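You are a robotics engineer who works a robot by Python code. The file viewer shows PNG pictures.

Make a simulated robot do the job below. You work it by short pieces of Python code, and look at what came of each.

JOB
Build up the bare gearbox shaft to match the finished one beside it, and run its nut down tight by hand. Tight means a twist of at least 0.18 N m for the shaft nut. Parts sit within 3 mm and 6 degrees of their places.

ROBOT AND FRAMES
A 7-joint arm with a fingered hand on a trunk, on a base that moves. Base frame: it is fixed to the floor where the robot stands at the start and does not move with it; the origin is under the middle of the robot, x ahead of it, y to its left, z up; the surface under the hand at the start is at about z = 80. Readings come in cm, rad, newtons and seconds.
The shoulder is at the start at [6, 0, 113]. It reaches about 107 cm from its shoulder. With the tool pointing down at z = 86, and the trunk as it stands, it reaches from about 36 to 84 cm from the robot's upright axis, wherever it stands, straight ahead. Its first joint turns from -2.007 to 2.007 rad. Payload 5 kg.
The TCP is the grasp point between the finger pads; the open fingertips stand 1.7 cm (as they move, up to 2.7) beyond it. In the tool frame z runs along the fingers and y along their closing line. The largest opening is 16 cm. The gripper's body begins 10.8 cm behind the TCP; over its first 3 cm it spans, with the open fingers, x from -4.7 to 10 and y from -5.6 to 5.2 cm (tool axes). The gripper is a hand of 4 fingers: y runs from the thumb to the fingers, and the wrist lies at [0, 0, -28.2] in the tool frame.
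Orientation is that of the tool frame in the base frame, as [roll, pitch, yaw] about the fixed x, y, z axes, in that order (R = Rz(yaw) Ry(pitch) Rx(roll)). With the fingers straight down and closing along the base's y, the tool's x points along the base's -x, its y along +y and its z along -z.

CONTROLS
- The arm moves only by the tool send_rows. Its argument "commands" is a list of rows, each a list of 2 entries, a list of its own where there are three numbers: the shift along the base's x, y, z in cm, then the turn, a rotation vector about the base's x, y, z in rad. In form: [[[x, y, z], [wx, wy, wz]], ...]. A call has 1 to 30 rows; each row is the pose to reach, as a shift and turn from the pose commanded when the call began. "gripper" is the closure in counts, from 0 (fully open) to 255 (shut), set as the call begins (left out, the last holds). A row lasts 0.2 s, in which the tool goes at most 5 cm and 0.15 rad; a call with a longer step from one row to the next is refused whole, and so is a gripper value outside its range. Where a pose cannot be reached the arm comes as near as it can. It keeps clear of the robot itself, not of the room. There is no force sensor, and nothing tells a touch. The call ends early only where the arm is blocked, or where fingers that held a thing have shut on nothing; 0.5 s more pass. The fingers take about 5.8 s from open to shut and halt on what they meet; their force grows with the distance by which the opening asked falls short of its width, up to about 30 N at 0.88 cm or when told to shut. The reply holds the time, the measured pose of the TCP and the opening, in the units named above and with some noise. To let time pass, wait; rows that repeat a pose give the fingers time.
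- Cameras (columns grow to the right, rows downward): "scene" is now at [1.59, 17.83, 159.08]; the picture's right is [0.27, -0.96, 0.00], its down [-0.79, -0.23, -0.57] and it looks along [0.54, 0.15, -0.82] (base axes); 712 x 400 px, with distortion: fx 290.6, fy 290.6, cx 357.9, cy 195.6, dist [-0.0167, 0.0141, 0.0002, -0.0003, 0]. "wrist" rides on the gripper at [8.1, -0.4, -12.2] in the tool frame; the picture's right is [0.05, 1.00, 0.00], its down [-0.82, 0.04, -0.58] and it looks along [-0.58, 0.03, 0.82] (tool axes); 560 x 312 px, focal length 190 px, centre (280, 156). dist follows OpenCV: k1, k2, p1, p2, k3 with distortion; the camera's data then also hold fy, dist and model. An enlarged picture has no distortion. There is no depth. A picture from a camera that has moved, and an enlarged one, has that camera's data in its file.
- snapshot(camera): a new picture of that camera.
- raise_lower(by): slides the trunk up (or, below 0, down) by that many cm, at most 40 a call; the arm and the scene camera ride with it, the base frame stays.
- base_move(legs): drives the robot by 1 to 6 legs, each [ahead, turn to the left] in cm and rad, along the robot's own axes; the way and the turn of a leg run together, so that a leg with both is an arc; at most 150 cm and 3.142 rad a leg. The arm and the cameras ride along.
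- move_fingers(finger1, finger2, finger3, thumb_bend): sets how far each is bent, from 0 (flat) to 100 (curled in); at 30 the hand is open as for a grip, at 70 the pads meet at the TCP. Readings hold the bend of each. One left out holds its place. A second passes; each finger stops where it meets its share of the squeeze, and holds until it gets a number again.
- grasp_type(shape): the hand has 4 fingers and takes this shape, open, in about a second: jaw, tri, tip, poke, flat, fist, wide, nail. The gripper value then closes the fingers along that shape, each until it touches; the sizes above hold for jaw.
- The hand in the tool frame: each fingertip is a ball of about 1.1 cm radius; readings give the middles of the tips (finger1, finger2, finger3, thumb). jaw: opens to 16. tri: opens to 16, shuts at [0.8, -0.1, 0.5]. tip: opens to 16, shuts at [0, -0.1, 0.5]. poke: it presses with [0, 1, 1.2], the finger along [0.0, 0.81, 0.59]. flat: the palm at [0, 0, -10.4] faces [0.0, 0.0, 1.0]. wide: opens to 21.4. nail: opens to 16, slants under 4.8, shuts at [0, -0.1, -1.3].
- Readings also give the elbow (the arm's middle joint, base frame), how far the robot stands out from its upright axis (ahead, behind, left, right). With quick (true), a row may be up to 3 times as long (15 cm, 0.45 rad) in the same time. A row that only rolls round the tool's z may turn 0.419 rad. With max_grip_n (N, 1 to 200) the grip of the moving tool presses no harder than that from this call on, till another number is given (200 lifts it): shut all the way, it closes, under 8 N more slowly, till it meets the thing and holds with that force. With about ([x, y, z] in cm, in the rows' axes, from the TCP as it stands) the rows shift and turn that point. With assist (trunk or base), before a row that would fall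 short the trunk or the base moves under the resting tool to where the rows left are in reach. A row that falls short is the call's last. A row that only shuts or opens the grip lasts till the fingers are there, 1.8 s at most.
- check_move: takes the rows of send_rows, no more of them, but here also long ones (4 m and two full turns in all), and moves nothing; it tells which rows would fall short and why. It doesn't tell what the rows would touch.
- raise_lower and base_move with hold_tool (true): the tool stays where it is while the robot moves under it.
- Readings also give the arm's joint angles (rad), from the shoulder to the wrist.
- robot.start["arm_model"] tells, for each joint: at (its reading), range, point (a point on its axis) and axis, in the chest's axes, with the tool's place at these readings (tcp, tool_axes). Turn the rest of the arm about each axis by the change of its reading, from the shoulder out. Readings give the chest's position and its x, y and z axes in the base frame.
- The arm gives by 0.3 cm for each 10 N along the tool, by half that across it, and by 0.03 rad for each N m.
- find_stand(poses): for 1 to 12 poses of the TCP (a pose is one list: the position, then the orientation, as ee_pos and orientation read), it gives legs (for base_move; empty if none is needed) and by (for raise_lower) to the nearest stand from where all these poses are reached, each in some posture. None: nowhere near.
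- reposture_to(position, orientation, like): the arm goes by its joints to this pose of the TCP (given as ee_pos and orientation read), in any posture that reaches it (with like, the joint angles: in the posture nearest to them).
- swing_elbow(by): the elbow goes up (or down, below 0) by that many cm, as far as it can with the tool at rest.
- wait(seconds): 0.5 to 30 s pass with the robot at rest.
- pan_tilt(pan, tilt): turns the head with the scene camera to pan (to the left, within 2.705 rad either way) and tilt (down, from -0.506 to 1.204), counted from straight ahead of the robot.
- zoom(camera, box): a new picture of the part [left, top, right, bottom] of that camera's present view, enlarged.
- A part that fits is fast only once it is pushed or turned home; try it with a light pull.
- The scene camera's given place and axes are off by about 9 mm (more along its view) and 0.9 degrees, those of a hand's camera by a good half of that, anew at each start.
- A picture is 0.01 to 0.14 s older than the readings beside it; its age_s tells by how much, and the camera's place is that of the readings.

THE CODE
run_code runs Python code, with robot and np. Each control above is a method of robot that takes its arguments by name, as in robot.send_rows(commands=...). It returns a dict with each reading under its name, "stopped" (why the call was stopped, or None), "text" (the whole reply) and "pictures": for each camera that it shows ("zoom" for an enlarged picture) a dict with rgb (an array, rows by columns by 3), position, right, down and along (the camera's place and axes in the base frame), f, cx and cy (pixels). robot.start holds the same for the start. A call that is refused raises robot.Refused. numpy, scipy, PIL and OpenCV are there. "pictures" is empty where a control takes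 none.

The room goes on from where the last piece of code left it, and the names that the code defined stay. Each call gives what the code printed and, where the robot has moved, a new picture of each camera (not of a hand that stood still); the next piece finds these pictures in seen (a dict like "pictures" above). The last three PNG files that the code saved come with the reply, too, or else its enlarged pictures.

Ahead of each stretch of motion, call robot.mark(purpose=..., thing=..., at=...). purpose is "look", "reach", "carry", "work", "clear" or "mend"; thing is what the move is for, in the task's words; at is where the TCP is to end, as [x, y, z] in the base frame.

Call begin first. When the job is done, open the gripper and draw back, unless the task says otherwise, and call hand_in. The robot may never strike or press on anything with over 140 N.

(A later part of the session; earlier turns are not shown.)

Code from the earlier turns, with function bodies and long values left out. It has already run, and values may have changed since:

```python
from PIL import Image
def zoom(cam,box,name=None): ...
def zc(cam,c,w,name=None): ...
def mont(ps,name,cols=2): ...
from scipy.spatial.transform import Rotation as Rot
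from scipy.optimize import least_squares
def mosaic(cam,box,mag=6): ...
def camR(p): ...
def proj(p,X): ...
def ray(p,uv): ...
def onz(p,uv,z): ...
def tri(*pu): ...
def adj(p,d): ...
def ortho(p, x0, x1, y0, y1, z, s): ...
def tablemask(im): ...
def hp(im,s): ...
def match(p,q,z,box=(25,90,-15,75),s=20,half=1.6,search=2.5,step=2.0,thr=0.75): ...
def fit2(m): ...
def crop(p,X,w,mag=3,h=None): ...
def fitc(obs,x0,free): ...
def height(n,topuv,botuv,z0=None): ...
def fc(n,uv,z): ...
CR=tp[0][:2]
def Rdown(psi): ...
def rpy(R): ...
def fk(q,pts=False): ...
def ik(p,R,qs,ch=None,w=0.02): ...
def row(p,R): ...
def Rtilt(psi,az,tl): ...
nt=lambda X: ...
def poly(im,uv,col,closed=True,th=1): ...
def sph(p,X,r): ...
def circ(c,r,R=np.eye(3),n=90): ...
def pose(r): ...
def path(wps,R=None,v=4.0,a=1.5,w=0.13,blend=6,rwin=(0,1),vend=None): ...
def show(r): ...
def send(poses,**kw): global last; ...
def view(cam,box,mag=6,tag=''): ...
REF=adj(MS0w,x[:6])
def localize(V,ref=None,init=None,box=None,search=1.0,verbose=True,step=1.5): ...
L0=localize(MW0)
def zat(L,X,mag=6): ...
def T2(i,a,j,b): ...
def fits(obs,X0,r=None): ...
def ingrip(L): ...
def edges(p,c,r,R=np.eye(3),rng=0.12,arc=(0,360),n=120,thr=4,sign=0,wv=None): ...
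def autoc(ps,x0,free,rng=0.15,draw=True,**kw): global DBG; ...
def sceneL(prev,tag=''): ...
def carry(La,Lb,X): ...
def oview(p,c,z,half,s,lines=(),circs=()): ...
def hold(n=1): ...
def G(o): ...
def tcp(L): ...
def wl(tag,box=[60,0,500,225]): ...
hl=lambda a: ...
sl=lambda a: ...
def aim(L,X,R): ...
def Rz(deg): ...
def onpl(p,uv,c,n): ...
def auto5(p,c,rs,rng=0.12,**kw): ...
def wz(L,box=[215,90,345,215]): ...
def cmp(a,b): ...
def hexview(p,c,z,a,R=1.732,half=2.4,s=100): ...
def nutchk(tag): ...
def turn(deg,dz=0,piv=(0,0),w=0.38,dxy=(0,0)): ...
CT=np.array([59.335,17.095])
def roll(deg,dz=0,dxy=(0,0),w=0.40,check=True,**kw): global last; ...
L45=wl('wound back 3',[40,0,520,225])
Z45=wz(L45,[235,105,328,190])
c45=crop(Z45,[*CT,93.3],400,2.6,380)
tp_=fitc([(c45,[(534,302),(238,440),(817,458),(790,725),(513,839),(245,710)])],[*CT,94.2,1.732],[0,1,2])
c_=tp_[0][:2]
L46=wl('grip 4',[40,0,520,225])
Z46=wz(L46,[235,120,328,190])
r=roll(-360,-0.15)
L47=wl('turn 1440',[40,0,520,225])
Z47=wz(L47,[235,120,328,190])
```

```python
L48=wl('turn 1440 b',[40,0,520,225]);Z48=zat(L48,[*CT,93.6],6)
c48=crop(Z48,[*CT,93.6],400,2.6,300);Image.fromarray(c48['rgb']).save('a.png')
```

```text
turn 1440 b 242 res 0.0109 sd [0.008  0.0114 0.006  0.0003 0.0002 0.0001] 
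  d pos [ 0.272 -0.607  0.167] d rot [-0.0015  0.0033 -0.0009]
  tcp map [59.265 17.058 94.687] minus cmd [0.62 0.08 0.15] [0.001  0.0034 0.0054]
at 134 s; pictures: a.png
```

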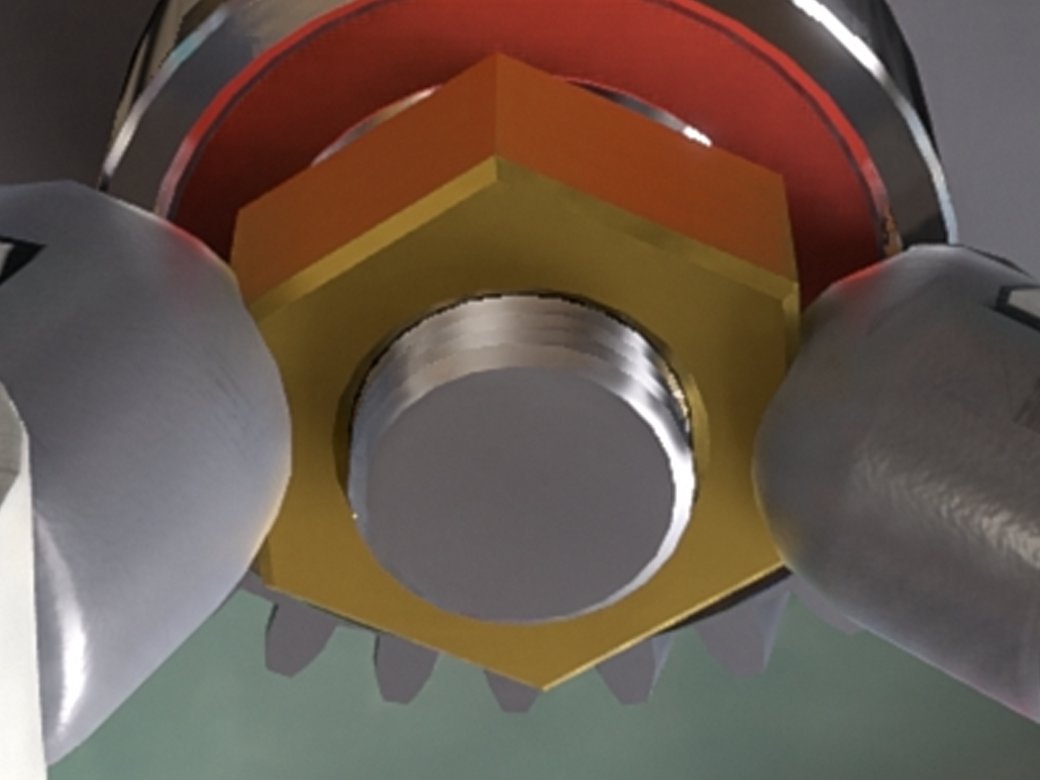

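```python
def hexfit(obs,c,z):
    def res(v):
        o=[]
        for p,uv in obs:
            d=onz(p,np.array(uv,float),v[2])[:,:2]-v[:2];a=np.degrees(np.arctan2(d[:,1],d[:,0]))
            o+= [np.hypot(*d.T)-1.732,np.radians((a-v[3]+30)%60-30)*1.732]
        return np.concatenate(o+[(v[:2]-c)*2])
    p,uv=obs[0];d=onz(p,np.array(uv[0],float),z)[:2]-c
    s=least_squares(res,[*c,z,(np.degrees(np.arctan2(d[1],d[0]))+30)%60-30]);return s.x.round(3),np.abs(s.fun).max().round(3)
print(hexfit([(c45,[(534,302),(238,440),(817,458),(790,725),(513,839),(245,710)])],CT,94.2),hexfit([(c45,[(535,201),(252,332),(800,349)])],CT,93))
print(hexfit([(c48,[(496,155),(799,283),(543,691)])],CT,94.1),hexfit([(c48,[(498,52),(238,211),(783,176)])],CT,93))
# model's nut against its own stud top, from the start views
o=np.array([1035,0])
rs=autoc([REF,L0],[*CR,94.65,.81],[0,1,2,3],rng=.1)
c1=crop(REF,rs[:3]-[0,0,.8],100,8,100);c2=crop(L0,rs[:3]-[0,0,.8],240,800/240,240);mont([c1,c2],'a')
```

```text
(array([59.329, 17.099, 94.214, -6.508]), np.float64(0.014)) (array([59.333, 17.096, 93.084, -6.839]), np.float64(0.01))
(array([59.333, 17.096, 94.069, -0.64 ]), np.float64(0.006)) (array([59.333, 17.096, 92.935, -0.687]), np.float64(0.006))
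[57.567 40.333 94.644  0.824] n 238 med 0.013
at 134 s; pictures: a.png
```

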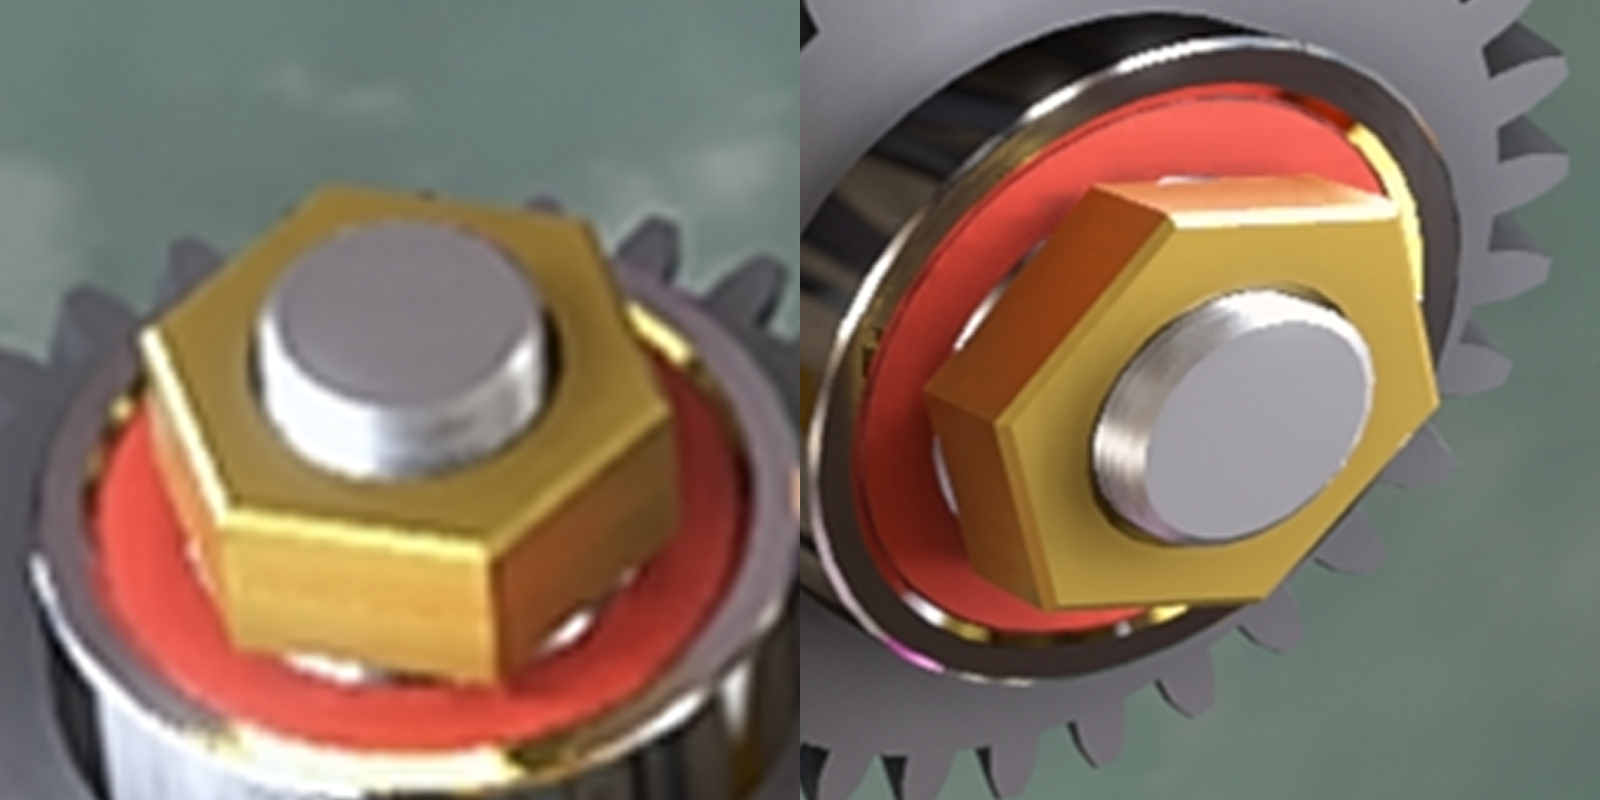

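```python
print('model nut',hexfit([(c1,[(492,561),(220,528),(668,410),(140,335)]),(c2,np.array([(1166,212),(996,421),(1439,403),(1395,203)])-[800,0])],rs[:2],94.1))
r=send(hold(),gripper=255,max_grip_n=200)
r=roll(-24,0,w=0.09)
L49=wl('tighten 1',[40,0,520,225]);Z49=zat(L49,[*CT,93.6],6)
c49=crop(Z49,[*CT,93.6],400,2.6,300);mont([c49,hexview(Z49,CT,94.06,-0.65)],'a',2)
```

```text
model nut (array([ 57.578,  40.318,  94.097, -24.371]), np.float64(0.041))
t 135.0 stopped None | cmd [58.64 16.98 94.54] meas [58.8  16.99 94.49] rot err [0.    0.005 0.012] open 2.64
  tips [[2.99, 9.59, 0.47], [0.01, 2.22, 0.6], [-3.02, 9.59, 0.45], [0.08, -2.45, 0.29]] bend [26.0, 65.0, 26.0, 63.0] q [-0.382, 1.143, -1.517, 1.93, 0.684, 1.651, 2.571] chest [5.24, 5.14, 112.98]
t 136.5 stopped None | cmd [58.64 16.98 94.54] meas [59.07 17.17 94.6 ] rot err [-0.    -0.003  0.029] open 2.7
  tips [[3.05, 9.5, 0.4], [-0.06, 2.28, 0.67], [-3.06, 9.56, 0.53], [0.02, -2.45, 0.41]] bend [26.0, 64.0, 26.0, 63.0] q [-0.386, 1.304, -1.63, 1.929, 0.714, 1.852, 2.834] chest [5.18, 5.12, 112.85]
tighten 1 289 res 0.0085 sd [0.0063 0.0089 0.0042 0.0002 0.0001 0.0001] 
  d pos [ 0.061 -0.319  0.178] d rot [ 0.0011  0.005  -0.0002]
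  tcp map [59.473 17.275 94.748] minus cmd [0.83 0.3  0.21] [ 0.0011 -0.0027  0.0289]
at 137 s; pictures: scene, wrist
```

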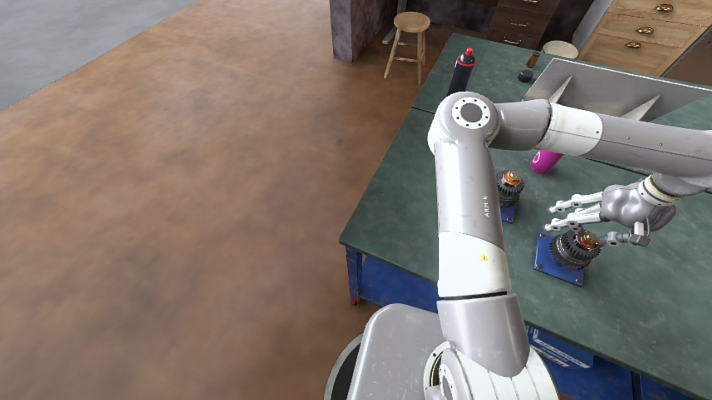

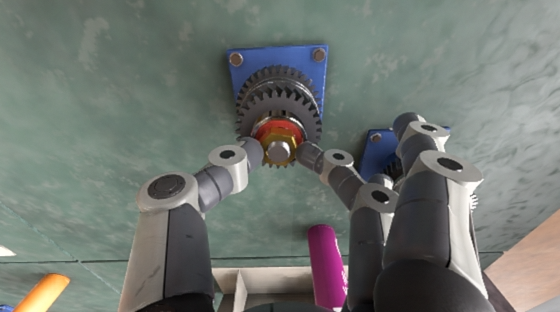

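View /workdir/runs/start0/a.png

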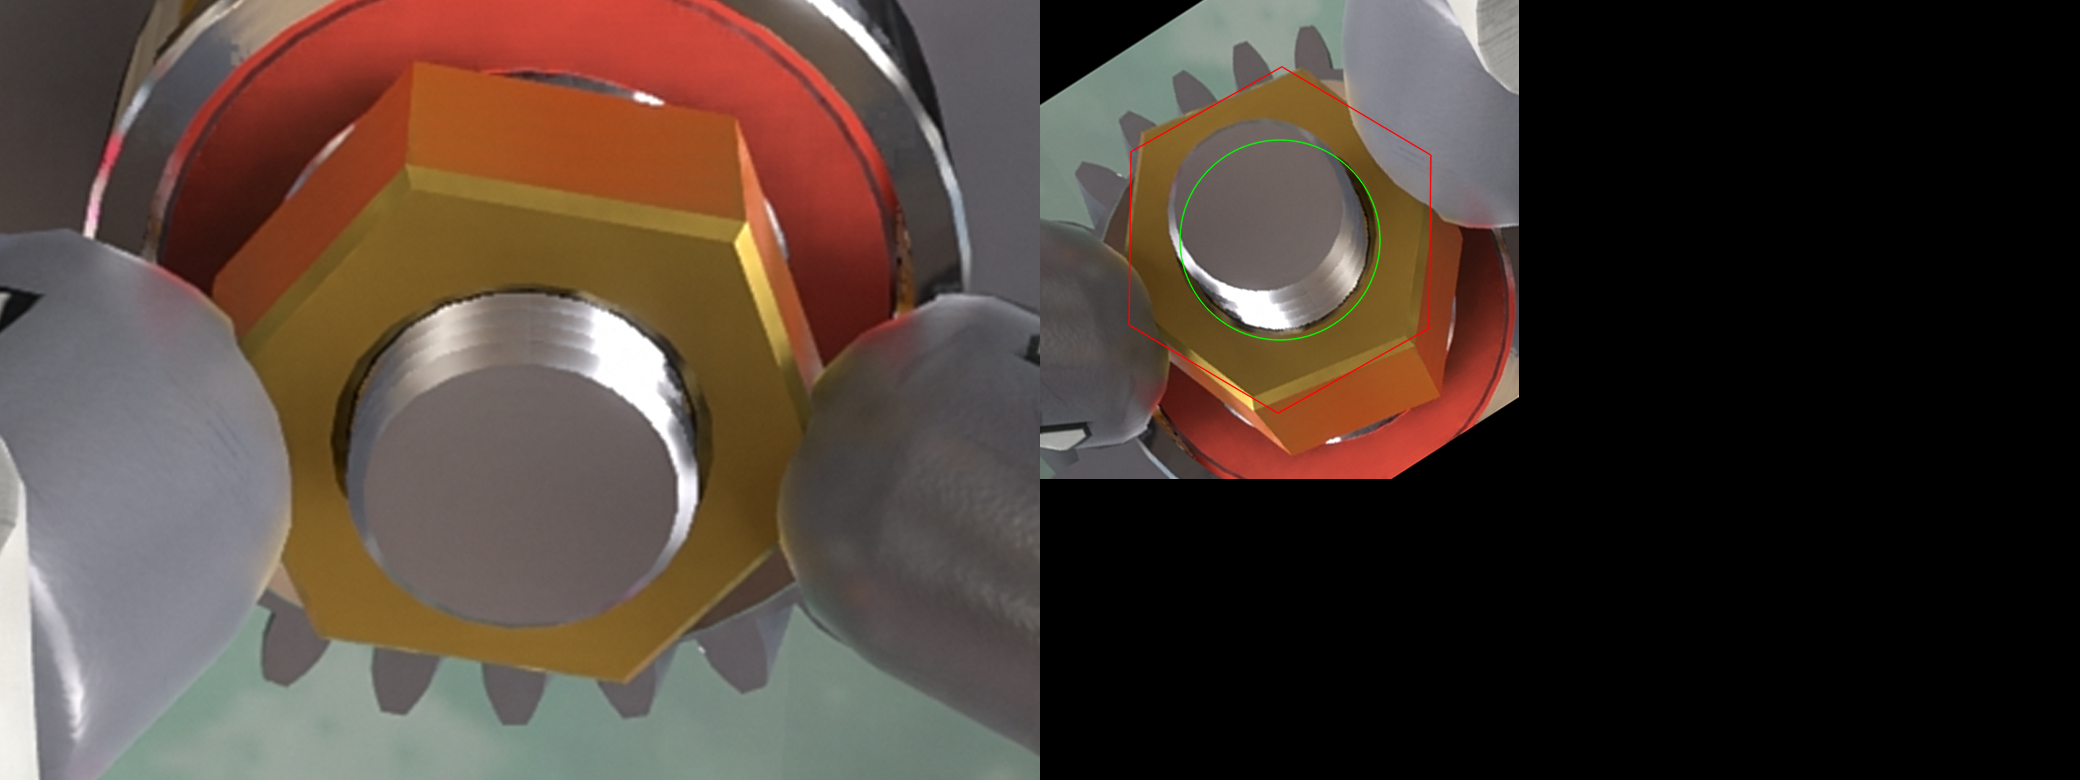

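```python
h49=hexfit([(c49,[(407,165),(745,219),(627,684),(320,638)])],CT,94.06);print(h49)
robot.mark(purpose='clear',thing='shaft nut',at=[58.6,17.0,108])
r=send(hold(),gripper=G(5.5))
L50=wl('released',[40,0,520,225]);Z50=zat(L50,[*CT,93.6],6)
print('spring back',Rot.from_matrix(camR(L50)@camR(L49).T).as_rotvec())
mont([Z50,hexview(Z50,CT,94.06,h49[0][3])],'b',2)
```

```text
(array([59.332, 17.101, 94.083, -7.843]), np.float64(0.014))
t 138.0 stopped None | cmd [58.64 16.98 94.54] meas [58.71 17.14 94.61] rot err [-0.     0.001  0.006] open 5.59
  tips [[2.99, 12.33, -1.29], [0.03, 3.88, 0.69], [-3.01, 12.13, -1.17], [0.1, -4.02, 0.39]] bend [2.0, 56.0, 3.0, 56.0] q [-0.384, 1.307, -1.63, 1.932, 0.714, 1.857, 2.848] chest [5.16, 5.09, 112.85]
released 283 res 0.0088 sd [0.006  0.0102 0.004  0.0003 0.0001 0.0001] 
  d pos [ 0.099 -0.322  0.161] d rot [ 0.0007  0.005  -0.0005]
  tcp map [59.293 17.138 94.63 ] minus cmd [0.65 0.16 0.1 ] [0.0037 0.0003 0.0053]
spring back [ 0.0026  0.003  -0.0236]
at 138 s; pictures: scene, wrist, b.png
```

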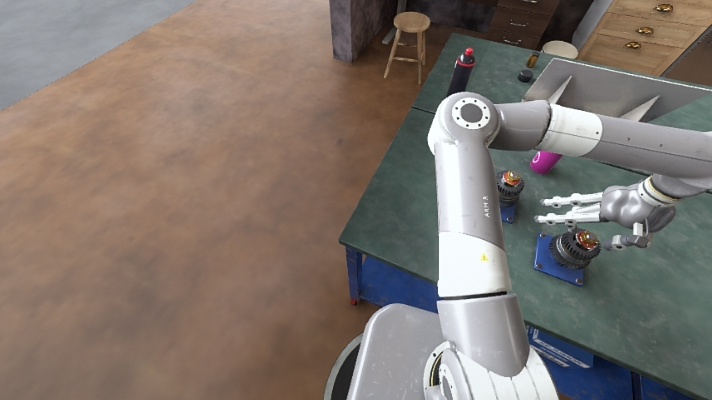

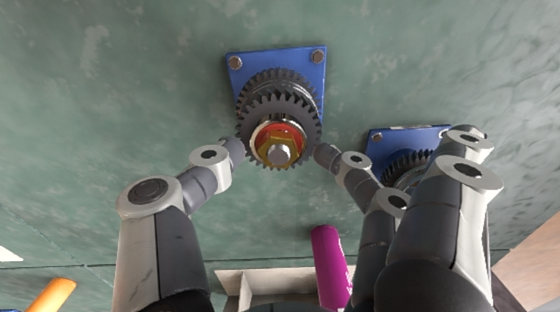

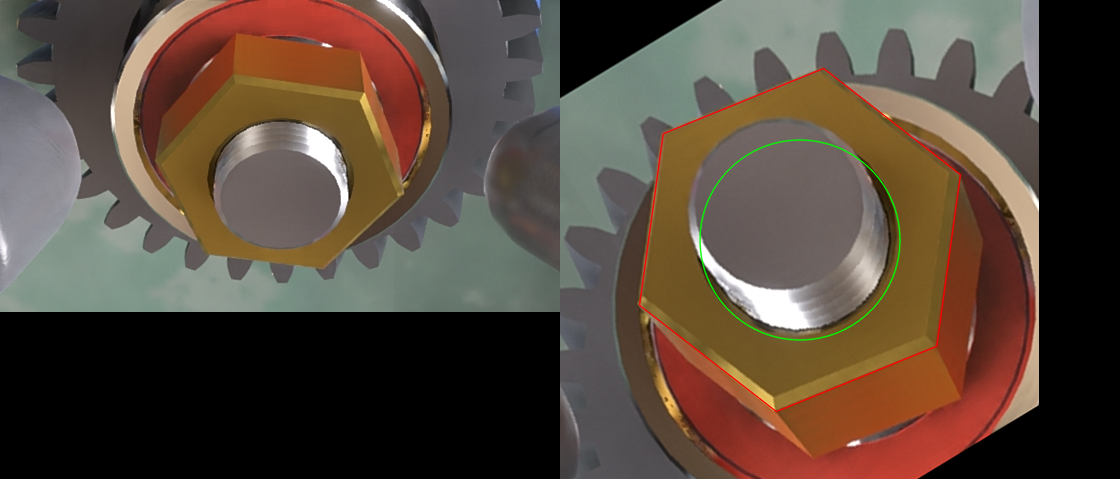

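```python
r=send(path([[58.64,16.98,110]],v=3.5,a=1.0),gripper=G(11))
L51=wl('clear',[40,0,560,225])
A=zat(L51,[*CT,89],3.6);B=zat(L51,[*rs[:2],89],3.6)
s1=zc('scene',(572,250),119);s2=zc('scene',(503,192),119)
mont([s1,s2,A,B],'a',2)
```

```text
t 139.9 stopped None | cmd [ 58.64  16.98 110.  ] meas [ 58.66  17.11 109.93] rot err [-0.     0.001  0.006] open 11.03
  tips [[2.99, 12.57, -1.39], [0.01, 6.54, 0.7], [-3.0, 12.53, -1.5], [-0.03, -6.87, 0.35]] bend [1.0, 42.0, 1.0, 43.0] q [-0.365, 1.171, -1.864, 1.756, 0.34, 2.197, 2.719] chest [5.16, 5.08, 112.88]
clear 664 res 0.0081 sd [0.0055 0.0081 0.0024 0.0001 0.0001 0.0001] 
  d pos [ 0.102 -0.315  0.216] d rot [ 0.0019  0.0042 -0.0015]
  tcp map [ 59.269  17.191 110.066] minus cmd [0.63 0.21 0.07] [ 0.0032 -0.0001  0.0056]
at 140 s; pictures: scene, wrist, a.png
```

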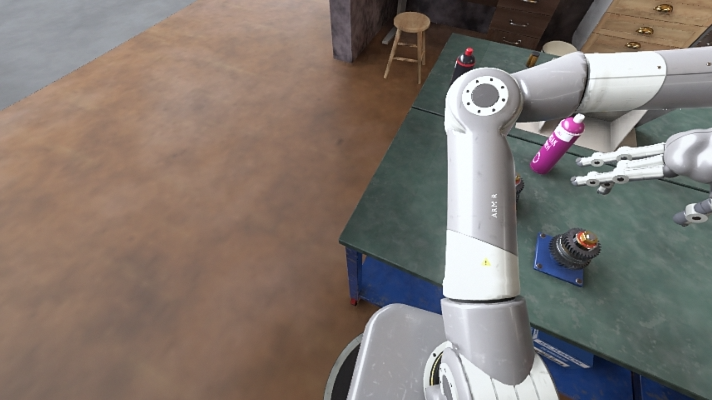

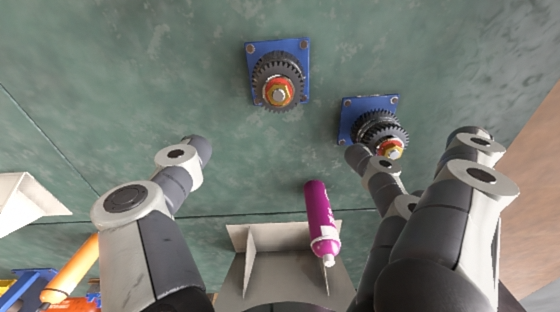

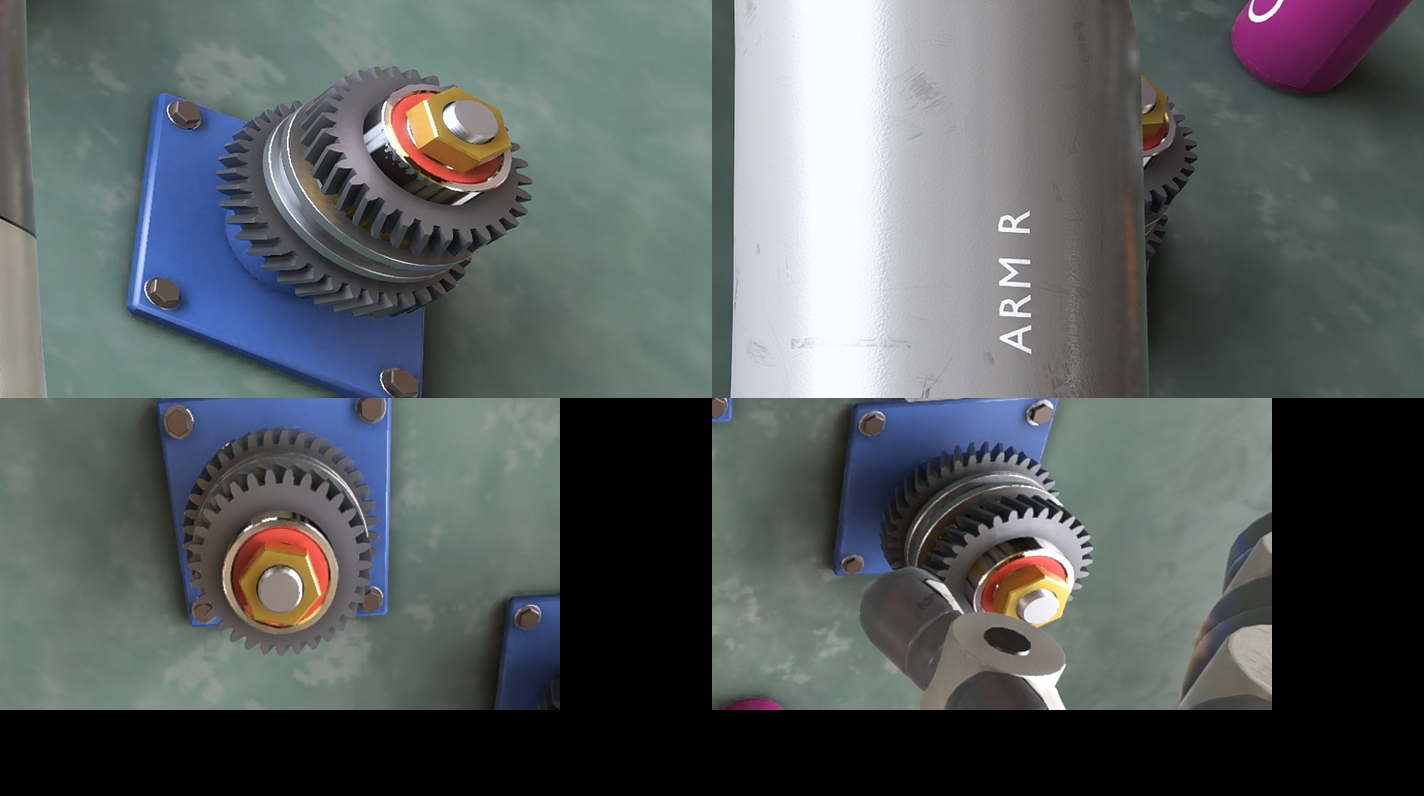

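Request:
hand_in()

```text
Handed in.
```

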